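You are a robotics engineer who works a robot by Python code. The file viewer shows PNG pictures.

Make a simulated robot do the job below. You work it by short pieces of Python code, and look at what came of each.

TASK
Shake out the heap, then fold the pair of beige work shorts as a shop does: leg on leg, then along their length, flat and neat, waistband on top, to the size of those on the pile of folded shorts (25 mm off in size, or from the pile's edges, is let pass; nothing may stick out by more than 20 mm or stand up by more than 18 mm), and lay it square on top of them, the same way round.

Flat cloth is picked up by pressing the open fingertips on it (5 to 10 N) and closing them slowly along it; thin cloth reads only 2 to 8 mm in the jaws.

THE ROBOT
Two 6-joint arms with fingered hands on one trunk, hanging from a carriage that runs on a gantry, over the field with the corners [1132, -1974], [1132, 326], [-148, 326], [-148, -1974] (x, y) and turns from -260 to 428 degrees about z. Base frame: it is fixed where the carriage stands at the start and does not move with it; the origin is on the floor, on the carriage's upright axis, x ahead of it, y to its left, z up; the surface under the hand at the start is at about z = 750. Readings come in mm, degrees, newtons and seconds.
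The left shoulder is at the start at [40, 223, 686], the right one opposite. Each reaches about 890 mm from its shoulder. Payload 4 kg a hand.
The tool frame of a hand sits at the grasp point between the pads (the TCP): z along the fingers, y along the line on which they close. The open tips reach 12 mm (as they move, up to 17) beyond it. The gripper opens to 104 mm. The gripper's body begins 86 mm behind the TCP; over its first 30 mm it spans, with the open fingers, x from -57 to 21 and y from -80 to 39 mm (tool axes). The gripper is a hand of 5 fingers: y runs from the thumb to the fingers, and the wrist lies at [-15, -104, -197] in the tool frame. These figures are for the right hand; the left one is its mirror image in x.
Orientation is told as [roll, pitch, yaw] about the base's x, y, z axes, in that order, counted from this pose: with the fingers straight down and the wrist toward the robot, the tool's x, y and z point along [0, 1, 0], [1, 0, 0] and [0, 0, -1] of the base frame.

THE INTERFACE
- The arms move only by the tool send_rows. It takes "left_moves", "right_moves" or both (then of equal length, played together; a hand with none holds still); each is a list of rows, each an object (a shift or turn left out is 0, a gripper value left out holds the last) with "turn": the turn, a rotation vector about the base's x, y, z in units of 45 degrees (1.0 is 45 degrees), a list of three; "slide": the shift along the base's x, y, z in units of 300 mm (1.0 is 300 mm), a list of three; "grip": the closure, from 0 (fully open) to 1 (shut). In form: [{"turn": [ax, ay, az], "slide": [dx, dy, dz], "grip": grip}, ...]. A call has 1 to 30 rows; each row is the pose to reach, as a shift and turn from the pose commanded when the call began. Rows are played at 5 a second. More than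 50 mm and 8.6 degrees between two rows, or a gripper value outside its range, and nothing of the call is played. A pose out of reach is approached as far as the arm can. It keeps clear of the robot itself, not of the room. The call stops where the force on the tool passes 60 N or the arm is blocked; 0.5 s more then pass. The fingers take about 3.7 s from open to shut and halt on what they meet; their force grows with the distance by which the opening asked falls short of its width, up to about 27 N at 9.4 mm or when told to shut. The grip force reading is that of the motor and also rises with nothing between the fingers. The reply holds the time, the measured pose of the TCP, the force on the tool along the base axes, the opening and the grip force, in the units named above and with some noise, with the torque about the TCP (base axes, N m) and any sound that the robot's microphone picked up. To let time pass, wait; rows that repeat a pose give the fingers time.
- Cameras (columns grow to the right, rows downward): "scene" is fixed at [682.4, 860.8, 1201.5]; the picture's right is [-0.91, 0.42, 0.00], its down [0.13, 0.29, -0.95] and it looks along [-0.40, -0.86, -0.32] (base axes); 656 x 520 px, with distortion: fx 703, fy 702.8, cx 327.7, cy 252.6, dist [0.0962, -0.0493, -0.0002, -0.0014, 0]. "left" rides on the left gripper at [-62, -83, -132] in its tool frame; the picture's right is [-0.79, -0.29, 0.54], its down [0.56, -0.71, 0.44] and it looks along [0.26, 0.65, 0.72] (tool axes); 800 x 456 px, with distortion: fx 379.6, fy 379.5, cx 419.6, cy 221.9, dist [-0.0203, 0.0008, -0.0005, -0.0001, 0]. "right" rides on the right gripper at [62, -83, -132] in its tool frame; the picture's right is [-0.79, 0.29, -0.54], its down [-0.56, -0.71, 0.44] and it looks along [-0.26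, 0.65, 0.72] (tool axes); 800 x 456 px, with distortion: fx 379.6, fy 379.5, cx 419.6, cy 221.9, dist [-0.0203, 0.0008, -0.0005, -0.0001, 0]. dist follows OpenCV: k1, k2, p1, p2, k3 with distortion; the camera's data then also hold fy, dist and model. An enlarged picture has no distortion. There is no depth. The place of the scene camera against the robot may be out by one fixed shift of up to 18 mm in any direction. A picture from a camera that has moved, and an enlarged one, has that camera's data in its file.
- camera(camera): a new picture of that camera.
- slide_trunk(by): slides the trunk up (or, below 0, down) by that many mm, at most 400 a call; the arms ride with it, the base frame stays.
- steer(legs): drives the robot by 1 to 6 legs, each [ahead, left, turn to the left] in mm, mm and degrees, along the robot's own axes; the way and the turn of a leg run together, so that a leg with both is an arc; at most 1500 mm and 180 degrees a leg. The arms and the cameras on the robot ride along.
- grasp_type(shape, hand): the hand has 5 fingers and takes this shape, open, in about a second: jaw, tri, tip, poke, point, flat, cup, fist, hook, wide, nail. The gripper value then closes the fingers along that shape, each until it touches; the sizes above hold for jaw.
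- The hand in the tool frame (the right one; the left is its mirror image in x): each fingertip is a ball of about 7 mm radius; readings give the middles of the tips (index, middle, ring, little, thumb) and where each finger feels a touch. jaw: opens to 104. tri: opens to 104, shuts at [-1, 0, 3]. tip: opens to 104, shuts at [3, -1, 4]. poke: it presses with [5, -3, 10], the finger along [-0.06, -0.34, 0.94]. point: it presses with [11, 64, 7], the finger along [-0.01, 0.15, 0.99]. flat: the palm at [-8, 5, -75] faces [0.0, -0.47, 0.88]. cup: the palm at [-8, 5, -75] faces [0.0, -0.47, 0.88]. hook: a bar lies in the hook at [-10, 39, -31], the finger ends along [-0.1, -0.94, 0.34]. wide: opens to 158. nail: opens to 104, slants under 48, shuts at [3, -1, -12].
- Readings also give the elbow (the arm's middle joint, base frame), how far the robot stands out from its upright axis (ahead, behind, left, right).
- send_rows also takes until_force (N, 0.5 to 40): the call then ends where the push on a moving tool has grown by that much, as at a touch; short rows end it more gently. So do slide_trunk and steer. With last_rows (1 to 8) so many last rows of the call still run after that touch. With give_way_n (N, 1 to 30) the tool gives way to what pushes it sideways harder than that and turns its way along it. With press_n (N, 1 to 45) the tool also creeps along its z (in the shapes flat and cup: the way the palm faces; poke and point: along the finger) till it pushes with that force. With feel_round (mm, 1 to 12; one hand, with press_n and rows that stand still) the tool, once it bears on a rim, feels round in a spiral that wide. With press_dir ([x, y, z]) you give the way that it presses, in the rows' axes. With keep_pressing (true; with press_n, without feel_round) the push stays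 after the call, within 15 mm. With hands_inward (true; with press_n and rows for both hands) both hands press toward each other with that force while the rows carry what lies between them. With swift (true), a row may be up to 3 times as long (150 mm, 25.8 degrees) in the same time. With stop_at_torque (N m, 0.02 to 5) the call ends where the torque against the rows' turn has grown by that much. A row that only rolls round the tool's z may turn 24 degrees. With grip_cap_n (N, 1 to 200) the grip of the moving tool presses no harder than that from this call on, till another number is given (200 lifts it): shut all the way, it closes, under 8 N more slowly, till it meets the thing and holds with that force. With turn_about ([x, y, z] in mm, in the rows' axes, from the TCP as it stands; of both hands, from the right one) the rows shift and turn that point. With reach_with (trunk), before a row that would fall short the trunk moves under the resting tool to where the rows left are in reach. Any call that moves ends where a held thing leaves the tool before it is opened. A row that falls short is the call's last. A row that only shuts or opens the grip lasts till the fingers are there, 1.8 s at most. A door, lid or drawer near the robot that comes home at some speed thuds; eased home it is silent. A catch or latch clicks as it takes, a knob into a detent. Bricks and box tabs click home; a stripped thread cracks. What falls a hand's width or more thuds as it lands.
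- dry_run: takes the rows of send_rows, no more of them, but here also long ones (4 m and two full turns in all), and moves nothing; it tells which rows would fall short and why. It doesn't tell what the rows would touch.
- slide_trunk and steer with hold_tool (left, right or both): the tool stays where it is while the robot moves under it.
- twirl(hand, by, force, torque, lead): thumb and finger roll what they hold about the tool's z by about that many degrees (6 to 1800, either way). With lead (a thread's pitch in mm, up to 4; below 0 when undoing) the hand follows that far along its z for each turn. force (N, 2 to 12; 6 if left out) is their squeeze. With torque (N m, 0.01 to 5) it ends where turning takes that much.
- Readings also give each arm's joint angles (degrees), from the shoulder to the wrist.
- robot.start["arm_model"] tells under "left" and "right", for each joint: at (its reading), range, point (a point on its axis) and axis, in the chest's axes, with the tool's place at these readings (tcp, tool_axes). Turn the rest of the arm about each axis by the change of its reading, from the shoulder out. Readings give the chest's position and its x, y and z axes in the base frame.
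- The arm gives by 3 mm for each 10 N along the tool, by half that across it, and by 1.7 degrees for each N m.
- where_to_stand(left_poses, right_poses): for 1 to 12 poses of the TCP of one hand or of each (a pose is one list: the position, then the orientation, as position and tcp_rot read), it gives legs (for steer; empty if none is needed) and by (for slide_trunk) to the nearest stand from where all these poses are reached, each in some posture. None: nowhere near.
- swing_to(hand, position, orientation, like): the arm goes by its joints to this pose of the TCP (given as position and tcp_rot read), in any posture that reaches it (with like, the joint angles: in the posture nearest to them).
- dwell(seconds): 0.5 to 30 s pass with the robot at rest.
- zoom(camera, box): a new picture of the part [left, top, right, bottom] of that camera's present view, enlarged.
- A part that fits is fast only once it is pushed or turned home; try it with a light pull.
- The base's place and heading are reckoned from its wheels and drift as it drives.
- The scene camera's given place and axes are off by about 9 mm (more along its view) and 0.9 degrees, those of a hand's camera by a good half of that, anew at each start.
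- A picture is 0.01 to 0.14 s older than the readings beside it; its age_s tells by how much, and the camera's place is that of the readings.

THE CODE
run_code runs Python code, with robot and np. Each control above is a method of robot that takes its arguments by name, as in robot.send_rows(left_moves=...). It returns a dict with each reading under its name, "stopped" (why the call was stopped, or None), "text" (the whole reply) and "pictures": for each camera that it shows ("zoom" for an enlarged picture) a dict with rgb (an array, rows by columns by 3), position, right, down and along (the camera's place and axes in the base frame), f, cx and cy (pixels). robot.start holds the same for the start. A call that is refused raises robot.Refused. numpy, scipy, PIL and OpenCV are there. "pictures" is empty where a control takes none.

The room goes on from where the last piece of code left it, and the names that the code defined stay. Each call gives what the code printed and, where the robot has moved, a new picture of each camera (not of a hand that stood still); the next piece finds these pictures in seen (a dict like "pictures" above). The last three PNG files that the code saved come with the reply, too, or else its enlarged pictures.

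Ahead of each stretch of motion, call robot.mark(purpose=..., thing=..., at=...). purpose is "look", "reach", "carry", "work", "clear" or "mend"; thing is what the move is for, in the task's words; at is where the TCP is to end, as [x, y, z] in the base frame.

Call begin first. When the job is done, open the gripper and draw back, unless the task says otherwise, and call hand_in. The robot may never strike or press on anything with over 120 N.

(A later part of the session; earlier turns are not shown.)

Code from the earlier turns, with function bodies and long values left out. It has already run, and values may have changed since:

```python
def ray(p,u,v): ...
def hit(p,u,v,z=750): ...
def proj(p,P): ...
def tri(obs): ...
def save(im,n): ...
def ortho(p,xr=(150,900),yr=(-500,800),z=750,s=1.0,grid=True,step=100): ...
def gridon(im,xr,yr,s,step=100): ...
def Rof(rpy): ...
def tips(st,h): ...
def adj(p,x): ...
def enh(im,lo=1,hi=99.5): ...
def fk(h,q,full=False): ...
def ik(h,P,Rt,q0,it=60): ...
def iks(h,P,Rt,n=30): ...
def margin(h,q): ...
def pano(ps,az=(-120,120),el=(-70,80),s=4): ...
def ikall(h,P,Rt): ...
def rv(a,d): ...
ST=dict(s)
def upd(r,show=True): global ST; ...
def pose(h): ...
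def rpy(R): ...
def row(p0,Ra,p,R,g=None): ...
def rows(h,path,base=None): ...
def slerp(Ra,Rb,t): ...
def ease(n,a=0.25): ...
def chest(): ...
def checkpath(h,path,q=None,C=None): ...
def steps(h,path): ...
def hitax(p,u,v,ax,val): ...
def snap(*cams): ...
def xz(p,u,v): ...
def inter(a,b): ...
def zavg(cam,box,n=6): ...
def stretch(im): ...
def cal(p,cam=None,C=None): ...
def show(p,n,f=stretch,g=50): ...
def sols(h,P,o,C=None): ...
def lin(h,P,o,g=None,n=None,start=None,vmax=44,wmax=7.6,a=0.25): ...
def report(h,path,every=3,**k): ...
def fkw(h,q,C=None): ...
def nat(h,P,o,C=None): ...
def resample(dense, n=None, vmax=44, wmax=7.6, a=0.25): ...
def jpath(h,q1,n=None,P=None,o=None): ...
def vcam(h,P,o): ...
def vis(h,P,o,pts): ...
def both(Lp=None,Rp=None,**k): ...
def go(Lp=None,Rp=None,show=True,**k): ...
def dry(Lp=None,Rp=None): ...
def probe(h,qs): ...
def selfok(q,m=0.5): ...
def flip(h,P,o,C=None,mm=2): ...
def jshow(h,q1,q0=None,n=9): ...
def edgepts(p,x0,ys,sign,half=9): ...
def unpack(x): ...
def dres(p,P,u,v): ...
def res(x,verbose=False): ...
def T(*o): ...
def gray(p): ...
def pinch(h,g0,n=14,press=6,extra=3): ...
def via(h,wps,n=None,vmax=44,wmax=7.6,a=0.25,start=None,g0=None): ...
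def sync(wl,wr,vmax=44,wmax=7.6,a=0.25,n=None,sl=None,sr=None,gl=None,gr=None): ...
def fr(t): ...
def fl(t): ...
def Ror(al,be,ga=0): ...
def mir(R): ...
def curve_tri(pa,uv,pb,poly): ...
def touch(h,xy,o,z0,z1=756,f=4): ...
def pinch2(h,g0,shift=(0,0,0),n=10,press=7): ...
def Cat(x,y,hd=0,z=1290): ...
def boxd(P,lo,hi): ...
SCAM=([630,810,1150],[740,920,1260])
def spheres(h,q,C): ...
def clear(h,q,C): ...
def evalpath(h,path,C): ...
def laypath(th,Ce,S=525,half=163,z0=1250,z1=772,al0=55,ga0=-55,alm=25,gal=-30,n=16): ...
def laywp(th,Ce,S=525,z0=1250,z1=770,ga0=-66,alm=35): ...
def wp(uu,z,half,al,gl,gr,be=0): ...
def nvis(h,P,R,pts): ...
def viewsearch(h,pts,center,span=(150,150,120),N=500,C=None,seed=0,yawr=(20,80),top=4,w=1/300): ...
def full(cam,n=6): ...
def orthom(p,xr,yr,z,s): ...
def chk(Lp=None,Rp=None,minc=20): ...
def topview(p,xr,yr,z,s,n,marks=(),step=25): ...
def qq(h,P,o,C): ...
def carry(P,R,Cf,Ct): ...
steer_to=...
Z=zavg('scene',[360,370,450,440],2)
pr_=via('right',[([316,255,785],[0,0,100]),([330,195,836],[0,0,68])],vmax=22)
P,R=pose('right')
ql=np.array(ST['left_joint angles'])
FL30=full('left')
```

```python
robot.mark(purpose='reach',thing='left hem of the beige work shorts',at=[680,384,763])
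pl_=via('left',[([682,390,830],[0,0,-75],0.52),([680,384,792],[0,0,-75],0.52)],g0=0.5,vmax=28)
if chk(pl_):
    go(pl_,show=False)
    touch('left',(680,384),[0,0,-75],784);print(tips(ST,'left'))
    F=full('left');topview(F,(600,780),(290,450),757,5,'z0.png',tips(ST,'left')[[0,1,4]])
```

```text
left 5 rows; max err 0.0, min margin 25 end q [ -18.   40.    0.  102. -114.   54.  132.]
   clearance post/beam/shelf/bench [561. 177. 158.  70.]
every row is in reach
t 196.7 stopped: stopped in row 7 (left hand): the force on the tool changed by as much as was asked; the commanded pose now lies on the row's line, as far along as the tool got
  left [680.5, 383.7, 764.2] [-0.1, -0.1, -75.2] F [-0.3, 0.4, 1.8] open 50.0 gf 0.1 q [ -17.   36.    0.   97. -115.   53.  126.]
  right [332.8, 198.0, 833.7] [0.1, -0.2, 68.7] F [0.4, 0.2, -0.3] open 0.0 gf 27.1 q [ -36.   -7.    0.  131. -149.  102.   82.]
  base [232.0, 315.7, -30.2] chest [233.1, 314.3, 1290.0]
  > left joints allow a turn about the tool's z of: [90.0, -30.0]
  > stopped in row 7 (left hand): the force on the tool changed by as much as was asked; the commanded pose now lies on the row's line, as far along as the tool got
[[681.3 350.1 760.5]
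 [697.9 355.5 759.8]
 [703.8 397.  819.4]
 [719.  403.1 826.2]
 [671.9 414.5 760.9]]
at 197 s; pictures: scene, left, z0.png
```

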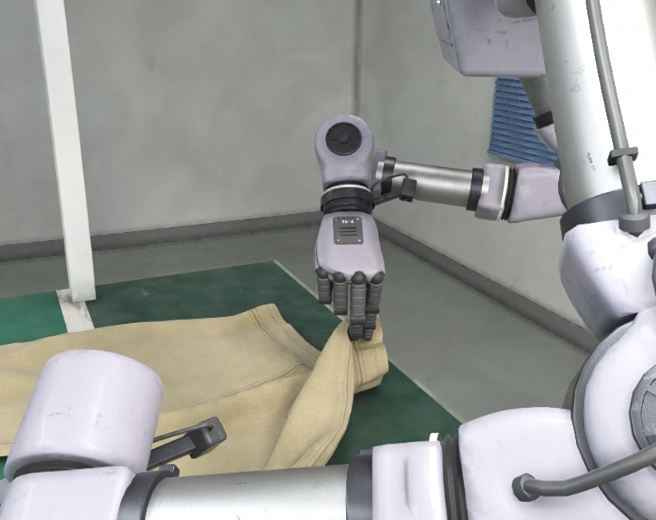

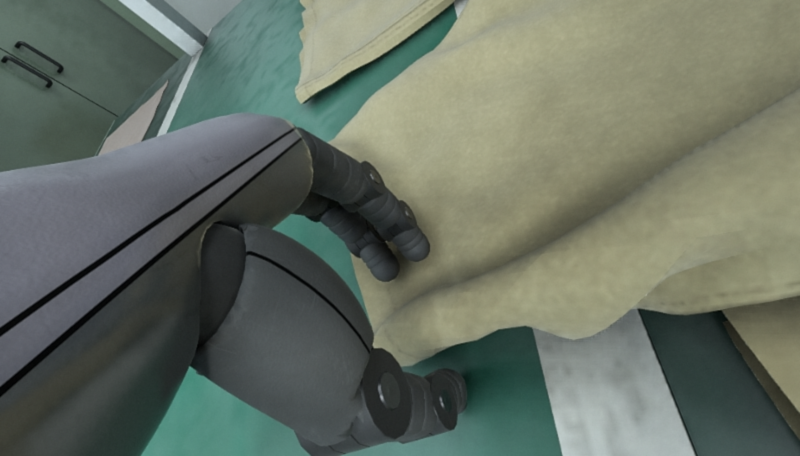

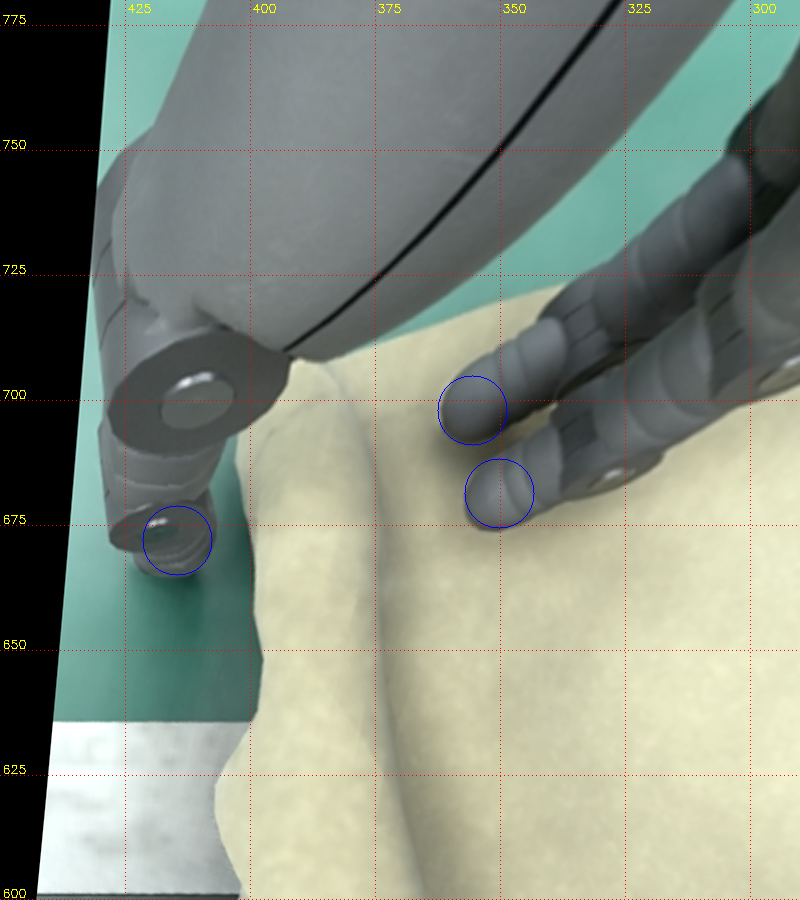

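```python
robot.mark(purpose='work',thing='left leg of the beige work shorts',at=[745,215,903])
pinch2('left',0.52,(3,-12,0),n=9,press=6)
wl=[([697,343,812],[0,0,-76]),([722,288,876],[0,0,-77]),([745,215,903],[0,0,-79])]
wr=[([335,187,843],[0,0,70]),([339,165,860],[0,0,72]),([345,125,872],[0,0,78])]
pl_,pr_=sync(wl,wr,vmax=24)
if ST['left_gripper_force']>20 and chk(pl_,pr_):go(pl_,pr_);A31=snap()
```

```text
t 199.2 stopped: None
  left [684.0, 369.5, 764.9] [0.0, -0.4, -75.2] F [-0.1, -2.0, 7.8] open 0.0 gf 4.8 q [ -15.   34.    0.   96. -117.   54.  127.]
  right [333.2, 197.5, 833.8] [0.1, -0.2, 68.6] F [0.1, 0.2, -0.2] open 0.0 gf 26.7 q [ -36.   -7.    0.  131. -149.  102.   82.]
  base [231.9, 315.6, -30.2] chest [233.3, 314.0, 1290.0]
  > left joints allow a turn about the tool's z of: [90.0, -30.0]
[[-6.0, 5.9, 4.5], [9.5, 5.6, 4.8], [25.5, -7.2, -56.3], [41.8, -9.5, -62.4], [-0.2, -11.9, 3.8]]
at 199 s; pictures: scene, left
```

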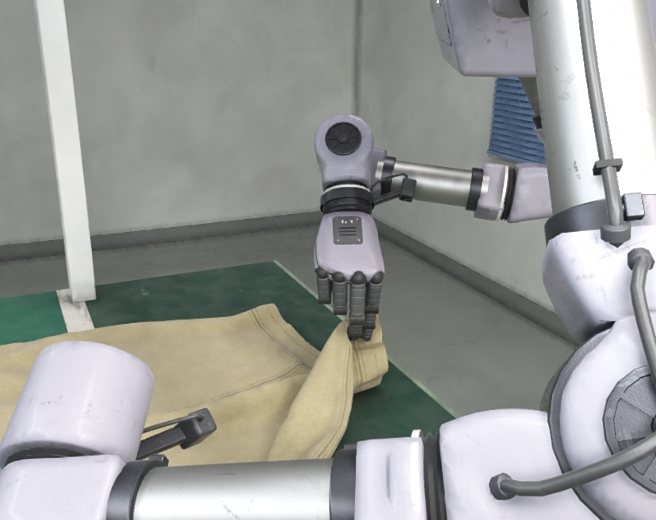

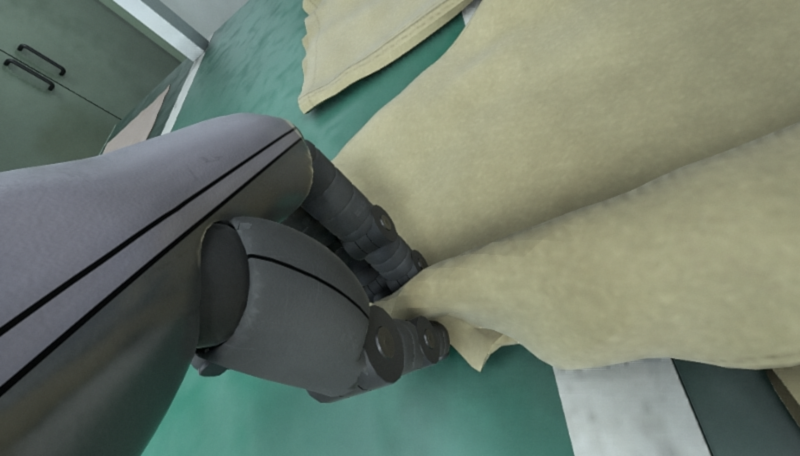

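```python
upd(robot.dwell(seconds=0.5));print(ST['left_fingertips'])
Z=zavg('left',[340,240,600,400],5);show(Z,'z0.png')
F=full('left');topview(F,(580,740),(300,450),755,5,'z1.png',tips(ST,'left')[[0,1,4]])
```

```text
t 200.8 stopped: None
  left [683.9, 370.6, 763.9] [0.0, -0.2, -75.2] F [-0.8, -0.9, 6.4] open 0.0 gf 27.6 q [ -15.   34.    0.   96. -117.   54.  127.]
  right [333.0, 197.8, 833.8] [0.1, -0.2, 68.7] F [0.2, 0.2, -0.3] open 0.0 gf 26.7 q [ -36.   -7.    0.  131. -149.  102.   82.]
  base [231.9, 315.7, -30.2] chest [233.2, 314.2, 1290.0]
[[-5.6, 3.3, 3.3], [10.2, 3.3, 4.2], [27.1, -5.2, -66.3], [42.0, -7.4, -70.0], [-0.2, -9.8, 4.3]]
at 201 s; pictures: scene, z0.png, z1.png
```

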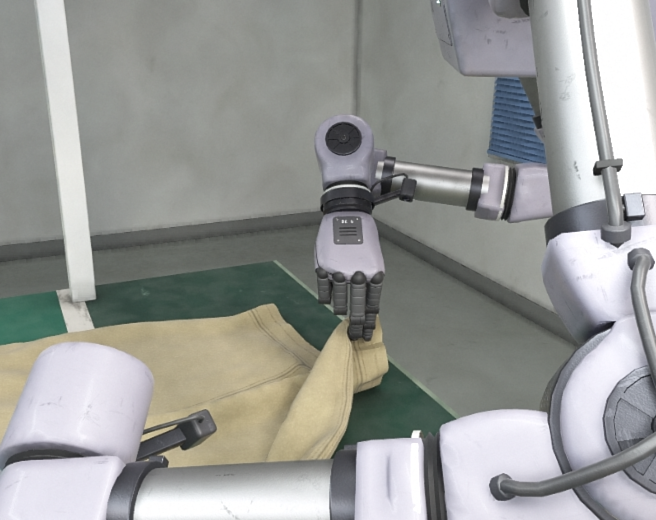

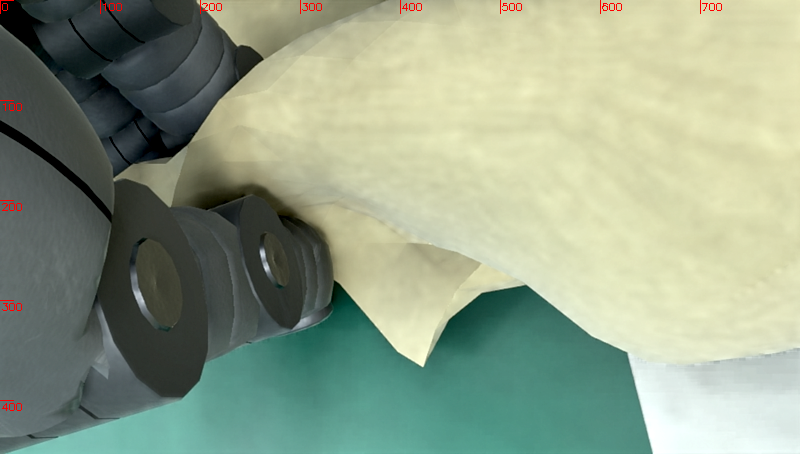

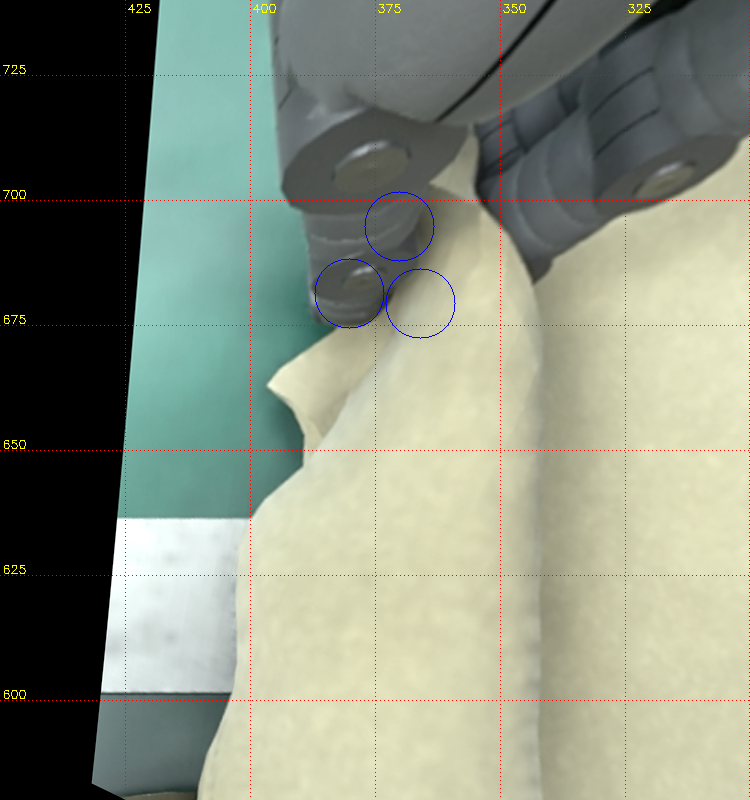

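```python
pl_,pr_=sync(wl,wr,vmax=24)
if chk(pl_,pr_):go(pl_,pr_);A31=snap()
```

```text
left 12 rows; max err 0.0, min margin 27 end q [  15.   16.    0.   99. -137.   86.  138.]
   clearance post/beam/shelf/bench [409. 177. 158.  48.]
right 12 rows; max err 0.0, min margin 2 end q [ -19.    9.    0.  129. -132.  113.   92.]
   clearance post/beam/shelf/bench [262. 364. 320. 113.]
every row is in reach
t 203.9 stopped: None
  left [744.1, 216.0, 900.9] [0.0, 0.1, -79.2] F [0.0, 0.4, 0.0] open 0.0 gf 27.2 q [  15.   16.    0.   99. -137.   86.  138.]
  right [344.7, 125.2, 871.7] [0.3, -0.1, 77.8] F [0.6, 0.3, -0.3] open 0.0 gf 27.3 q [ -19.    9.    0.  129. -132.  112.   92.]
  base [231.9, 315.7, -30.2] chest [233.0, 314.3, 1290.0]
  > left joints allow a turn about the tool's z of: [60.0, -30.0]
  > right joints allow a turn about the tool's z of: [60.0, 0.0]
at 204 s; pictures: scene, right, left
```

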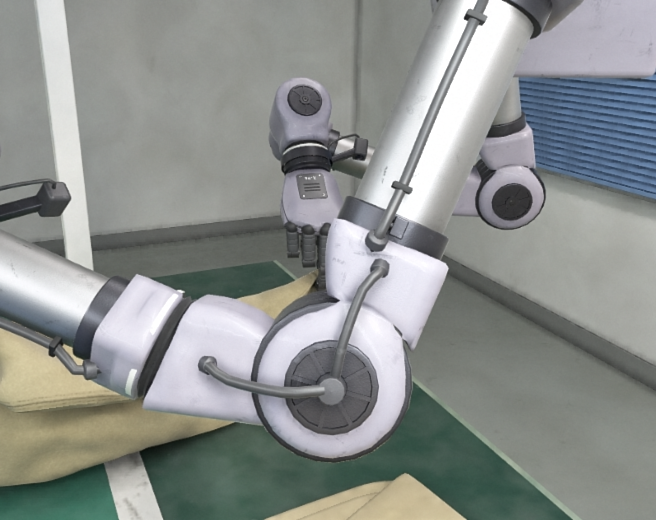

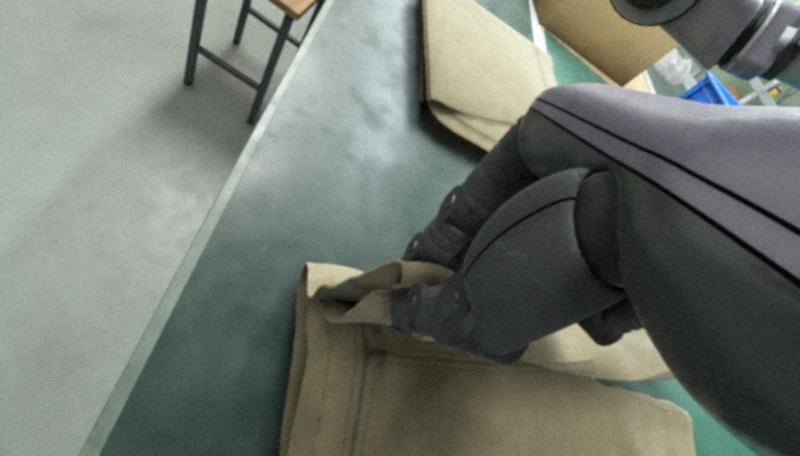

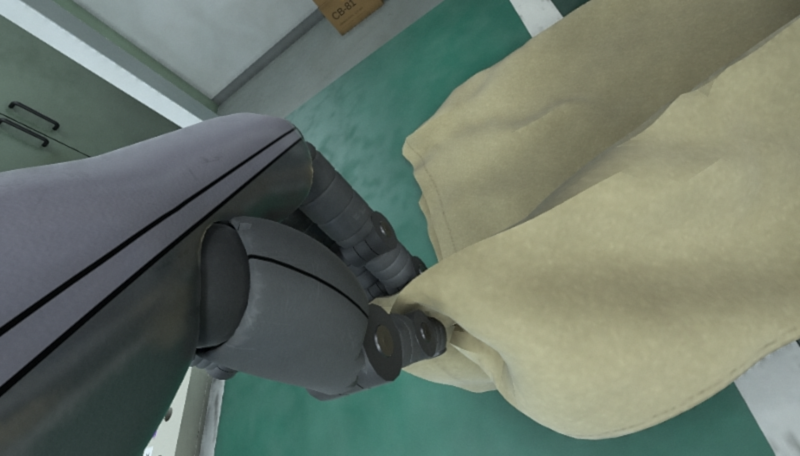

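```python
ZG31=zavg('left',[380,20,620,220],5);show(ZG31,'z0.png')
wl=[([760,140,878],[0,0,-80]),([771,82,825],[0,0,-80]),([776,50,790],[0,0,-80])]
wr=[([353,65,856],Ror(6,0,-8)),([360,14,816],Ror(10,0,0)),([363,-10,786],Ror(12,0,6))]
pl_,pr_=sync(wl,wr,vmax=22)
robot.mark(purpose='work',thing='left leg of the beige work shorts',at=[776,50,790])
if chk(pl_,pr_):go(pl_,pr_);A32=snap()
```

```text
left 12 rows; max err 0.0, min margin 11 end q [  31.   -4.    0.   55. -153.   62.  124.]
   clearance post/beam/shelf/bench [274. 177. 158.  68.]
right 12 rows; max err 0.0, min margin 1 end q [  -2.   22.    0.   87. -117.  114.   60.]
   clearance post/beam/shelf/bench [151. 365. 320.  69.]
every row is in reach
t 207.1 stopped: None
  left [775.9, 50.4, 790.1] [0.1, 0.0, -79.9] F [0.0, 0.5, 0.5] open 0.0 gf 27.4 q [  30.   -4.    0.   55. -153.   62.  124.]
  right [363.2, -9.6, 786.3] [-0.5, -11.9, 96.2] F [0.3, 0.5, -0.2] open 0.0 gf 26.5 q [  -2.   22.    0.   87. -117.  113.   60.]
  base [231.9, 315.7, -30.2] chest [233.1, 314.4, 1290.0]
  > left joints allow a turn about the tool's z of: [40.0, -10.0]
  > right joints allow a turn about the tool's z of: [100.0, 0.0]
at 207 s; pictures: scene, right, left, z0.png
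```

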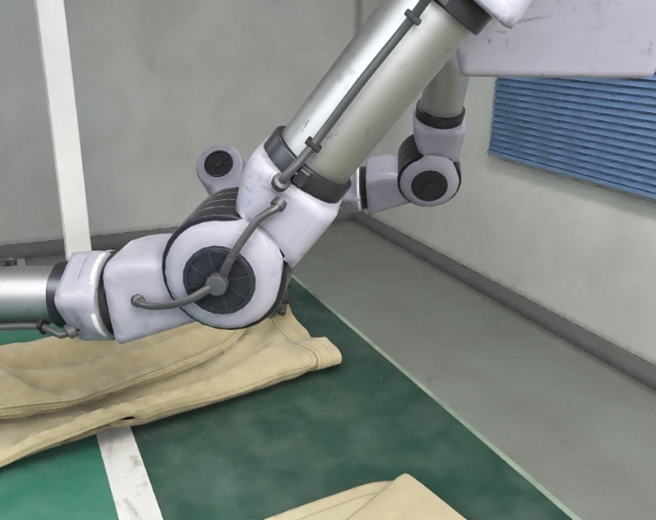

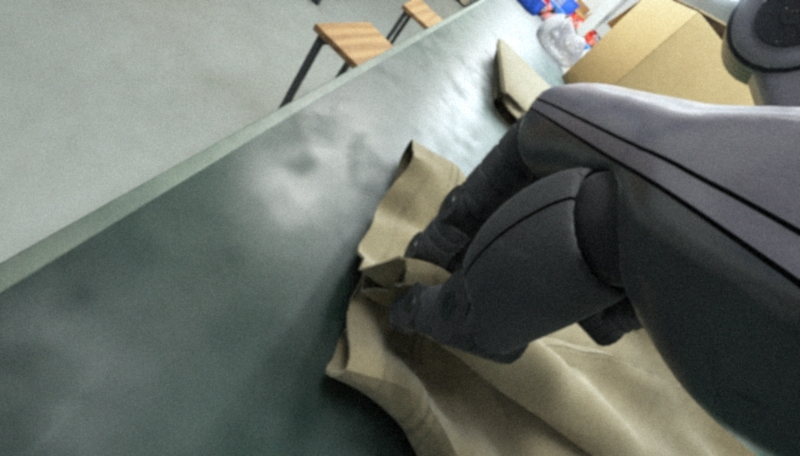

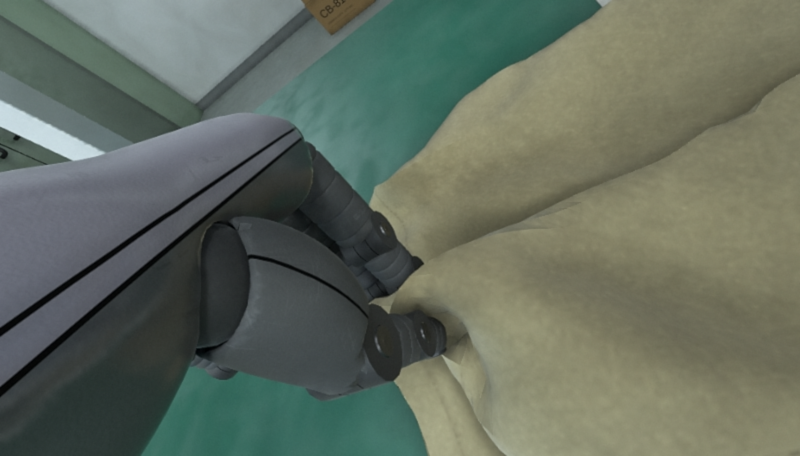

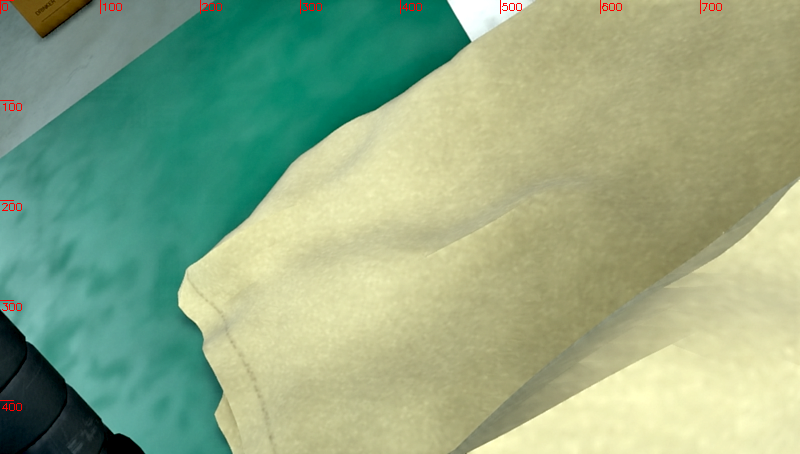

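```python
ZS32=zavg('scene',[0,270,370,500],3);show(ZS32,'z0.png')
topview(A32['scene'],(280,740),(-100,260),760,2,'z1.png',step=50)
F=full('right');topview(F,(290,480),(-100,180),762,3,'z2.png',tips(ST,'right')[[0,1,4]])
print('band fold',T((A32['scene'],341,358),(F,412,143)),'A',T((A32['scene'],277,304),(F,328,374)),hit(cal(F),328,374,768))
```

```text
band fold ([329.0, 131.0, 765.0], [0.6, 0.6]) A ([349.0, -56.0, 773.0], [2.9, 2.9]) [352.9 -54.5 768. ]
at 207 s; pictures: z0.png, z1.png, z2.png
```

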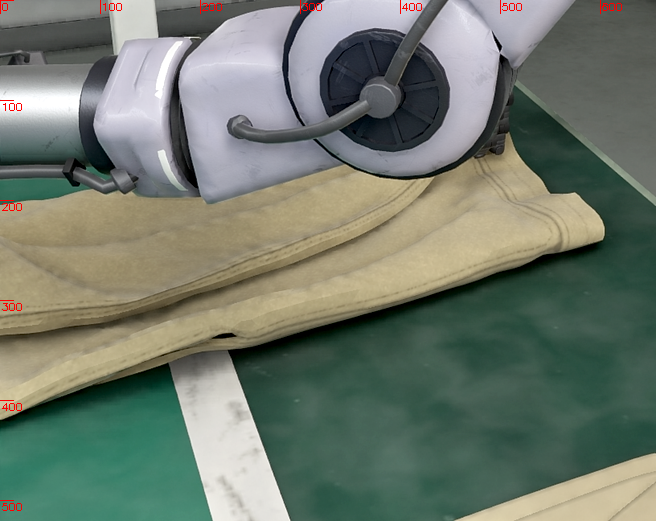

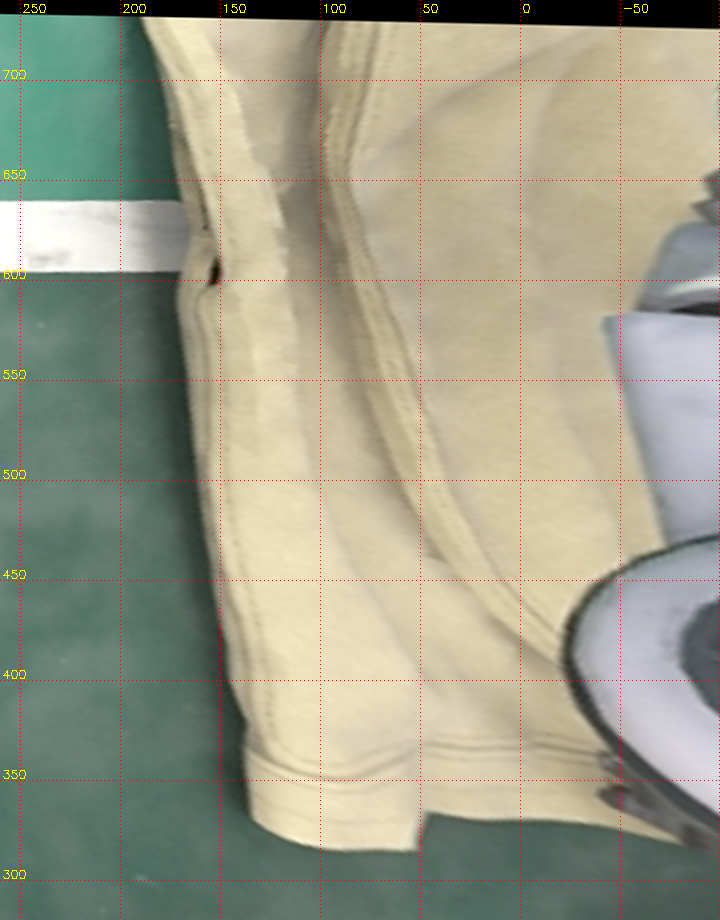

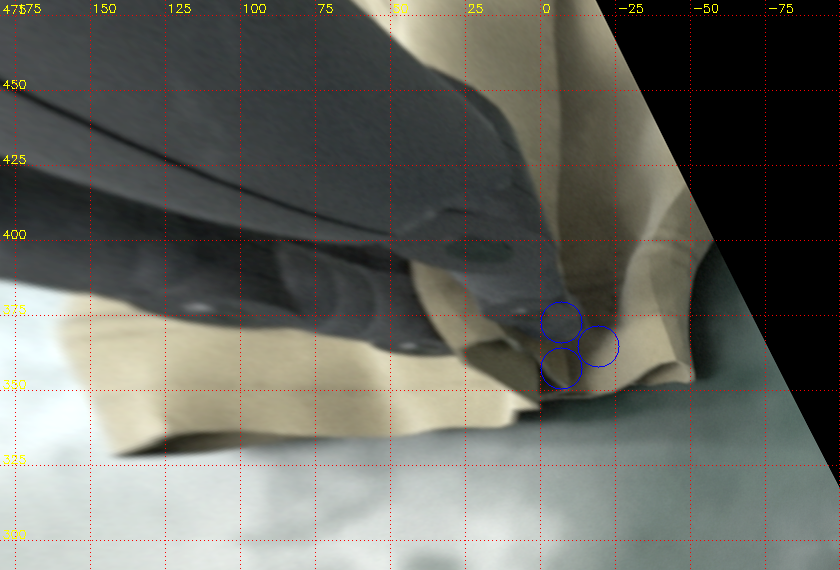

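```python
R=Rof([0,0,-80]);P=np.array([778,44,777.])
pl_=[(np.array([777,46,782.]),R,1.0),(P,R,1.0),(P,R,0.68)]+via('left',[([776,48,815],[0,0,-80],0.62),([750,110,890],[0,0,-72],0.52)],start=(P,R),g0=0.68,vmax=28)
robot.mark(purpose='clear',thing='left hem of the beige work shorts',at=[750,110,890])
if chk(pl_):
    go(pl_);FL33=full('left');topview(FL33,(560,860),(-120,230),765,2.6,'z0.png')
```

```text
left 10 rows; max err 0.0, min margin 7 end q [  21.   -0.    0.   90. -156.   83.  141.]
   clearance post/beam/shelf/bench [270. 177. 158.  55.]
every row is in reach
t 210.1 stopped: None
  left [750.1, 110.1, 889.4] [0.0, -0.1, -72.3] F [-0.1, 0.5, 0.4] open 49.2 gf 0.1 q [  21.   -0.    0.   90. -156.   82.  141.]
  right [363.0, -9.6, 786.5] [-0.5, -11.8, 96.1] F [0.3, 0.3, -0.2] open 0.0 gf 26.8 q [  -2.   22.    0.   87. -117.  113.   60.]
  base [231.9, 315.6, -30.2] chest [233.0, 314.3, 1290.0]
  > left joints allow a turn about the tool's z of: [110.0, -10.0]
at 210 s; pictures: scene, left, z0.png
```

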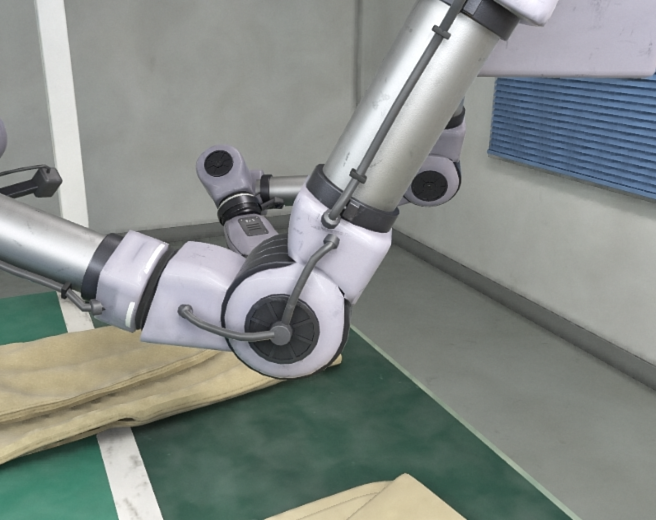

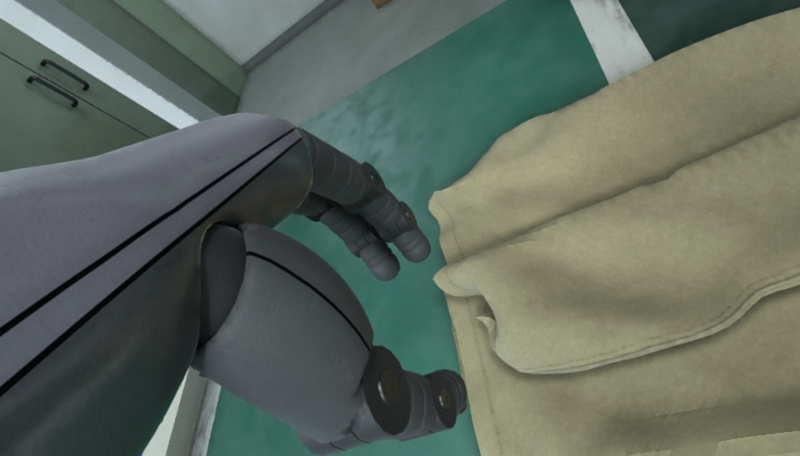

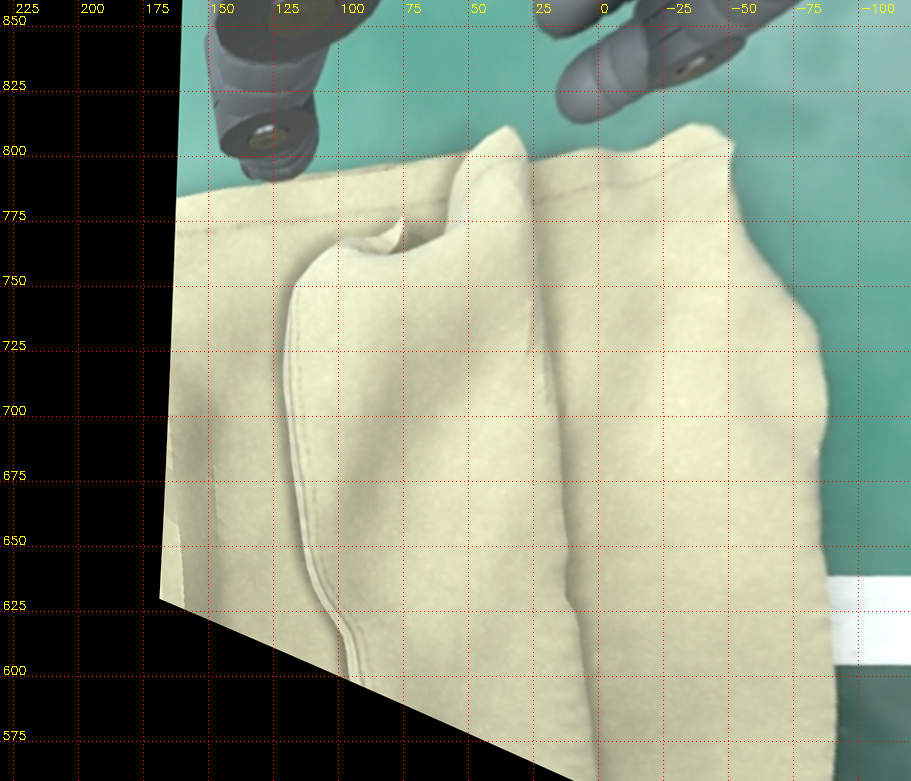

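```python
ZS33=zavg('scene',[0,350,160,476],3);show(ZS33,'z0.png')
ZL33=zavg('left',[410,240,710,410],6);show(ZL33,'z1.png')
```

```text
at 210 s; pictures: z0.png, z1.png
```

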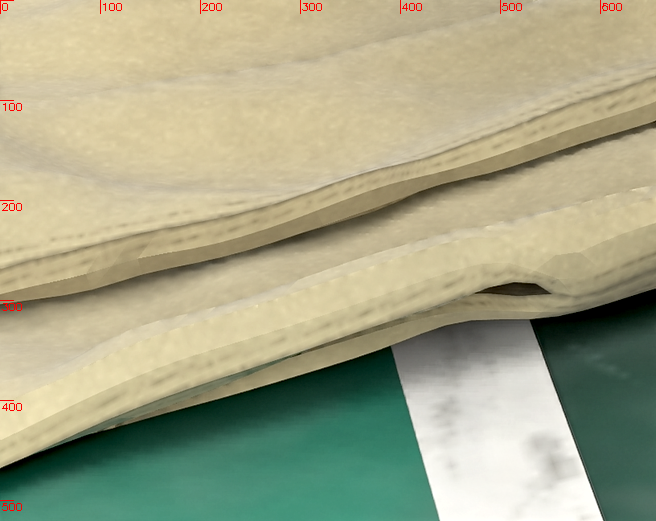

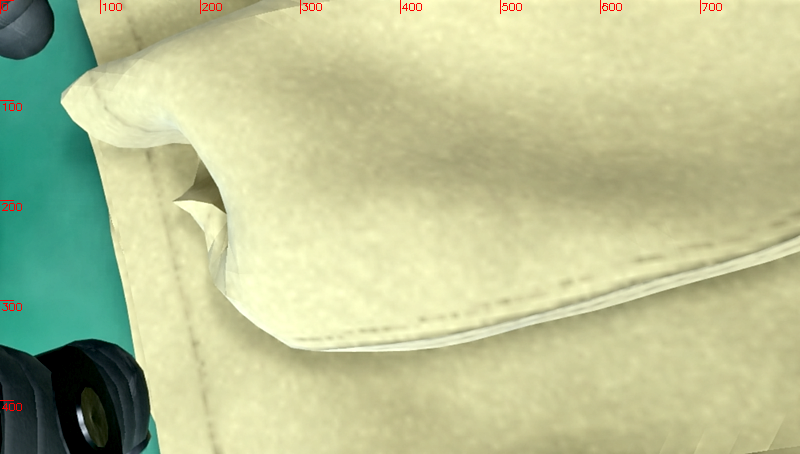

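```python
seamL=[(300,345),(400,342),(500,323),(600,297),(700,270),(800,237)]
for uv in((10,275),(100,257),(200,232)):print(curve_tri(ZS33,uv,ZL33,seamL))
P,R=pose('right')
for st_ in((245,180,-25),(240,170,-22),(245,200,-28)):
    C=Cat(*st_);print(st_,'R',qq('right',P,R,C),'\n  L',qq('left',[735,100,772],[0,0,-85],C),qq('left',[760,20,860],[0,0,-80],C),qq('left',[765,-62,775],[0,0,-80],C),qq('left',[805,-50,765],[0,0,-70],C))
```

```text
([727.0, 120.0, 775.0], 0.0)
([706.0, 120.0, 775.0], 0.1)
([680.0, 118.0, 775.0], 0.1)
(245, 180, -25) R ([-18, 12, 105, -124, 108, 68], 150) 
  L ([10, 8, 81, -138, 74, 114], 295) ([20, 0, 84, -150, 82, 127], 240) ([27, -8, 56, -155, 62, 120], 181) ([31, -6, 50, -156, 55, 127], 226)
(240, 170, -22) R ([-20, 12, 107, -123, 105, 70], 148) 
  L ([12, 6, 78, -140, 75, 111], 295) ([22, -2, 82, -151, 83, 124], 240) ([29, -10, 53, -156, 62, 117], 181) ([33, -7, 46, -156, 54, 125], 226)
(245, 200, -28) R ([-14, 12, 102, -125, 111, 66], 152) 
  L ([9, 9, 82, -138, 72, 117], 295) ([20, 1, 85, -150, 81, 130], 240) ([28, -7, 56, -155, 61, 122], 181) ([31, -4, 50, -156, 54, 130], 226)
at 210 s; pictures: none, as the robot has not moved
```

```python
robot.mark(purpose='reach',thing='folded-back edge of the left leg',at=[724,108,772])
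steer_to(243,195,-27,hold_tool='both')
F=full('left');topview(F,(620,860),(-100,200),775,3,'z0.png')
print(hit(cal(F),*proj(cal(FL33),[[800,-50,765]])[0],765))
```

```text
leg [  65.8 -100. ] 3.085284847756192
t 213.2 stopped: None
  left [748.2, 108.8, 889.8] [0.2, 0.3, -72.3] F [0.1, 0.3, 0.4] open 49.8 gf 0.0 q [  13.   13.    0.  100. -142.   85.  141.]
  right [360.3, -10.1, 785.9] [-0.3, -12.2, 96.2] F [0.2, 0.2, 0.0] open 0.0 gf 27.1 q [ -15.   12.    0.  102. -124.  111.   67.]
  base [242.4, 197.7, -26.8] chest [241.1, 195.5, 1290.0]
[797.7 -49.9 765. ]
at 213 s; pictures: scene, z0.png
```

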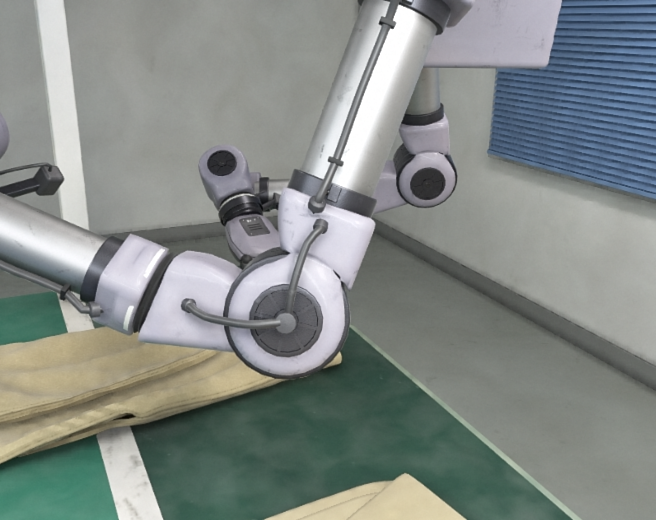

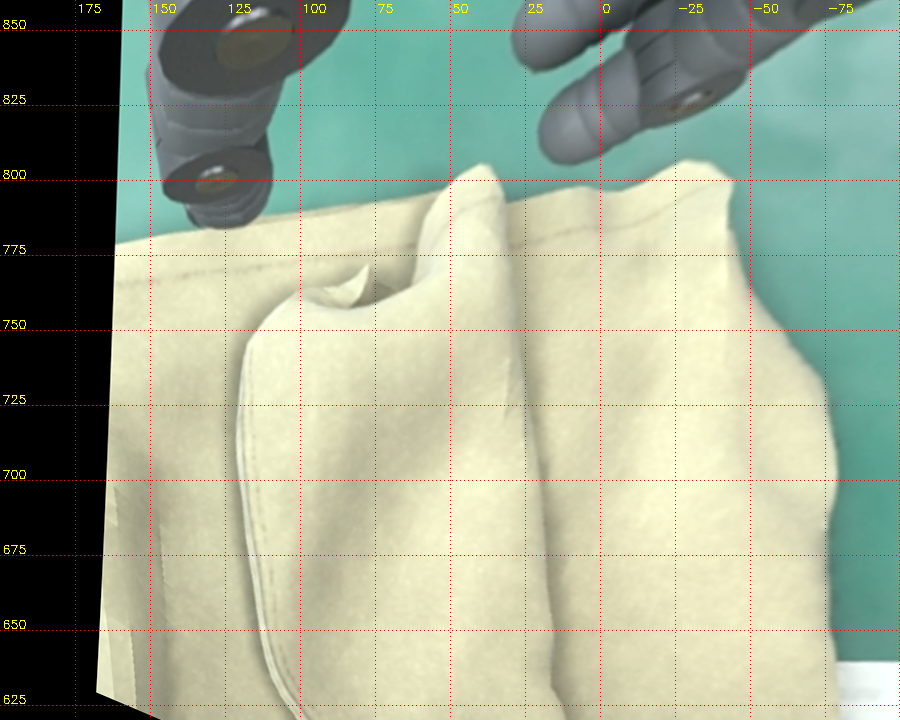

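```python
o=[0,7,-88]
pl_=via('left',[([727,108,835],[0,4,-84],0.66),([722,108,795],o,0.66)],g0=0.52,vmax=28)
if chk(pl_):
    go(pl_,show=False)
    touch('left',(722,108),o,787,z1=764,f=2);print(tips(ST,'left'))
    F=full('left');topview(F,(640,820),(20,180),768,5,'z0.png',tips(ST,'left')[[0,1,4]])
    Z=zavg('scene',[0,330,160,456],2);show(Z,'z1.png')
```

```text
left 5 rows; max err 0.0, min margin 18 end q [  11.    8.    0.   87. -146.   83.  119.]
   clearance post/beam/shelf/bench [289. 177. 159.  69.]
every row is in reach
t 216.4 stopped: stopped in row 6 (left hand): the force on the tool changed by as much as was asked; the commanded pose now lies on the row's line, as far along as the tool got
  left [722.3, 108.1, 772.8] [-0.2, 7.3, -88.1] F [-0.2, 0.4, 2.9] open 35.7 gf 0.1 q [  11.    7.    0.   83. -147.   80.  117.]
  right [360.5, -10.6, 785.9] [-0.3, -12.2, 96.2] F [0.6, 0.4, -0.2] open 0.0 gf 26.8 q [ -15.   12.    0.  102. -124.  111.   67.]
  base [242.4, 197.6, -26.8] chest [241.2, 195.2, 1290.0]
  > left joints allow a turn about the tool's z of: [80.0, -30.0]
  > stopped in row 6 (left hand): the force on the tool changed by as much as was asked; the commanded pose now lies on the row's line, as far along as the tool got
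[[715.3  83.2 765.3]
 [732.7  85.2 765.1]
 [749.  109.2 828.3]
 [765.2 111.1 835.3]
 [721.9 134.6 772.9]]
at 217 s; pictures: scene, left, z0.png, z1.png
```

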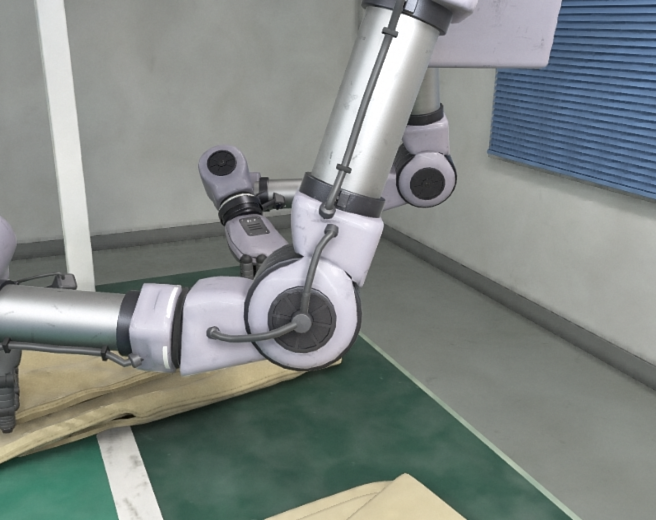

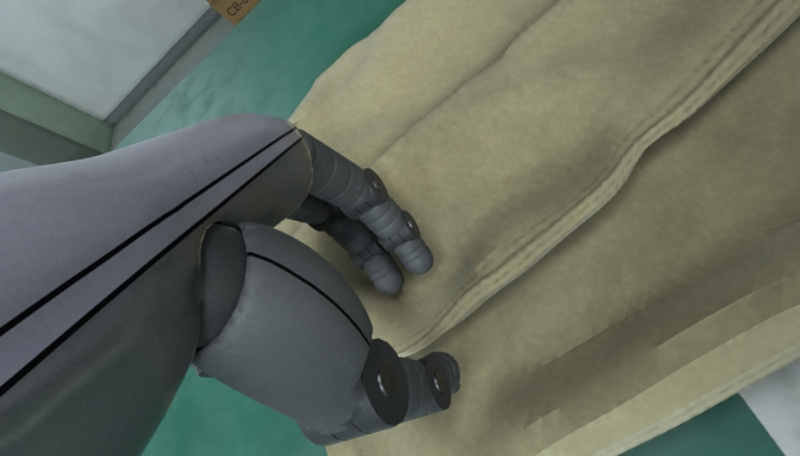

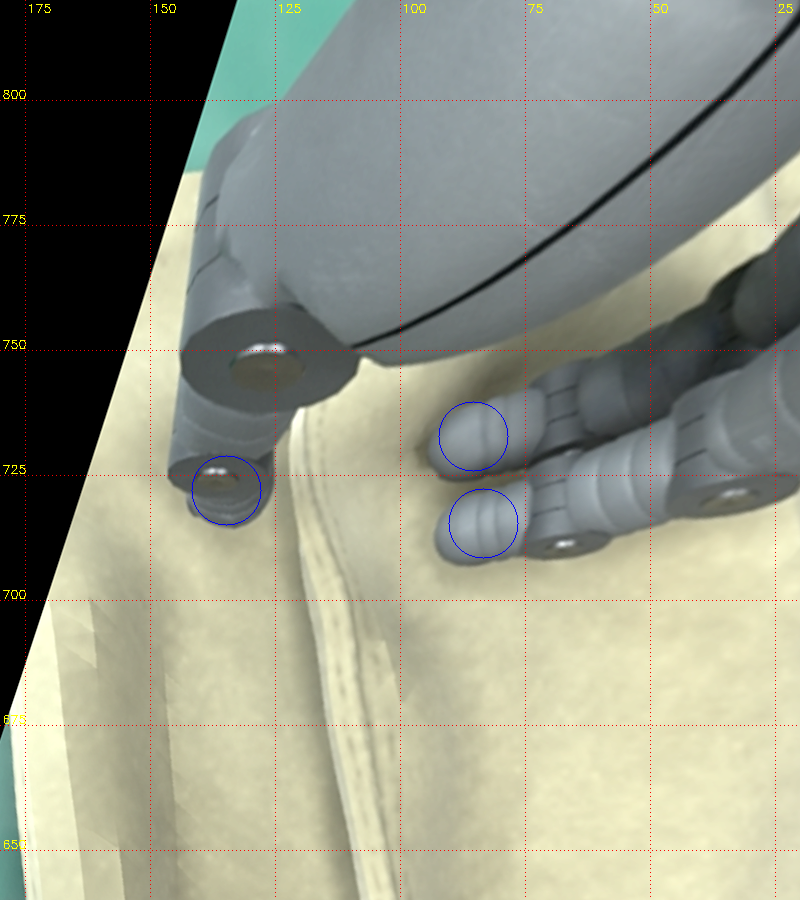

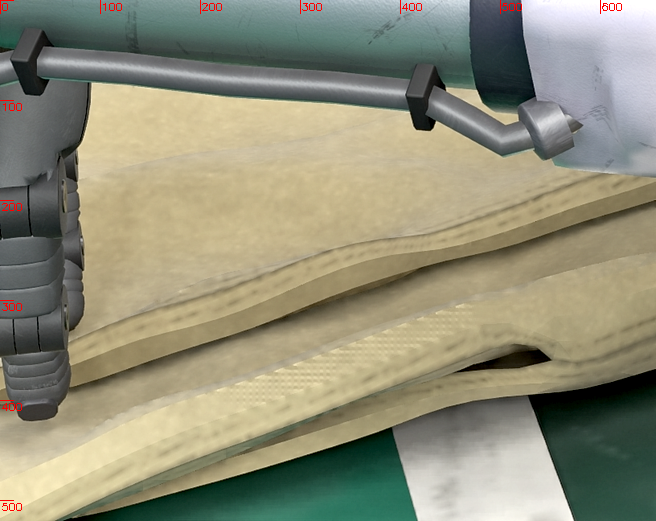

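```python
def sweep(h,g0,dist,n=8,dz=0):
    R=pose(h)[1];d=R[:,1]*dist+[0,0,dz]
    rr=[{'grip':float(g0+(1-g0)*t),'slide':[float(x*t/300) for x in d]} for t in np.linspace(0,1,n+1)[1:]];rr+=[rr[-1]]*4
    r=upd(robot.send_rows(**{h+'_moves':rr}));print(ST[h+'_fingertips']);return r
robot.mark(purpose='work',thing='folded-back edge of the left leg',at=[735,-50,778])
sweep('left',0.66,19,dz=0.5)
if ST['left_gripper_force']<20:upd(robot.dwell(seconds=0.5))
go(via('left',[([724,84,785],[0,5,-87]),([727,66,812],[0,3,-85])],vmax=14))
```

```text
t 219.4 stopped: None
  left [722.6, 89.9, 770.4] [-0.2, 7.5, -88.1] F [-0.4, 0.3, 1.9] open 0.0 gf 26.7 q [  12.    5.    0.   81. -149.   80.  117.]
  right [360.4, -10.7, 786.0] [-0.3, -12.2, 96.2] F [0.8, 0.4, -0.3] open 0.0 gf 27.1 q [ -15.   12.    0.  102. -124.  111.   67.]
  base [242.4, 197.6, -26.8] chest [241.1, 195.2, 1290.0]
  > left joints allow a turn about the tool's z of: [80.0, -20.0]
[[-5.7, 1.5, 3.6], [10.5, -2.9, 3.2], [26.3, -6.9, -60.3], [42.6, -10.9, -65.0], [0.7, -4.8, 2.4]]
t 220.8 stopped: None
  left [726.8, 65.5, 812.1] [0.0, 2.7, -84.9] F [-0.4, 0.6, 0.6] open 0.0 gf 27.4 q [  13.    4.    0.   86. -147.   81.  122.]
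  right [360.3, -10.7, 786.0] [-0.2, -12.2, 96.2] F [0.7, 0.6, 0.0] open 0.0 gf 26.8 q [ -15.   12.    0.  102. -124.  111.   67.]
  base [242.4, 197.6, -26.8] chest [241.1, 195.2, 1290.0]
  > left joints allow a turn about the tool's z of: [80.0, -20.0]
at 221 s; pictures: scene, left
```

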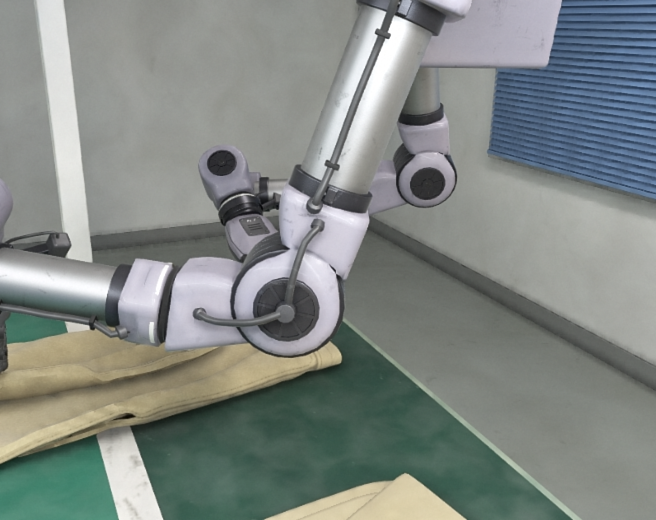

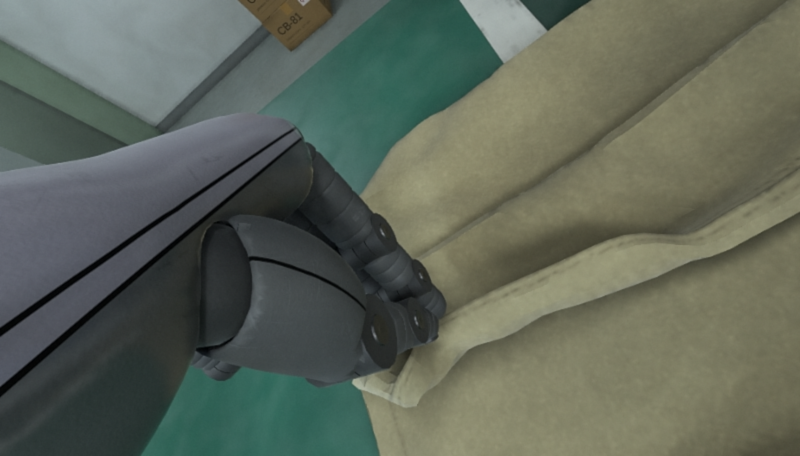

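```python
Z34=zavg('left',[320,230,620,420],5);show(Z34,'z0.png')
ZS34=zavg('scene',[0,320,160,446],2);show(ZS34,'z1.png')
F=full('left');topview(F,(600,820),(-60,160),775,4,'z2.png')
```

```text
at 221 s; pictures: z0.png, z1.png, z2.png
```

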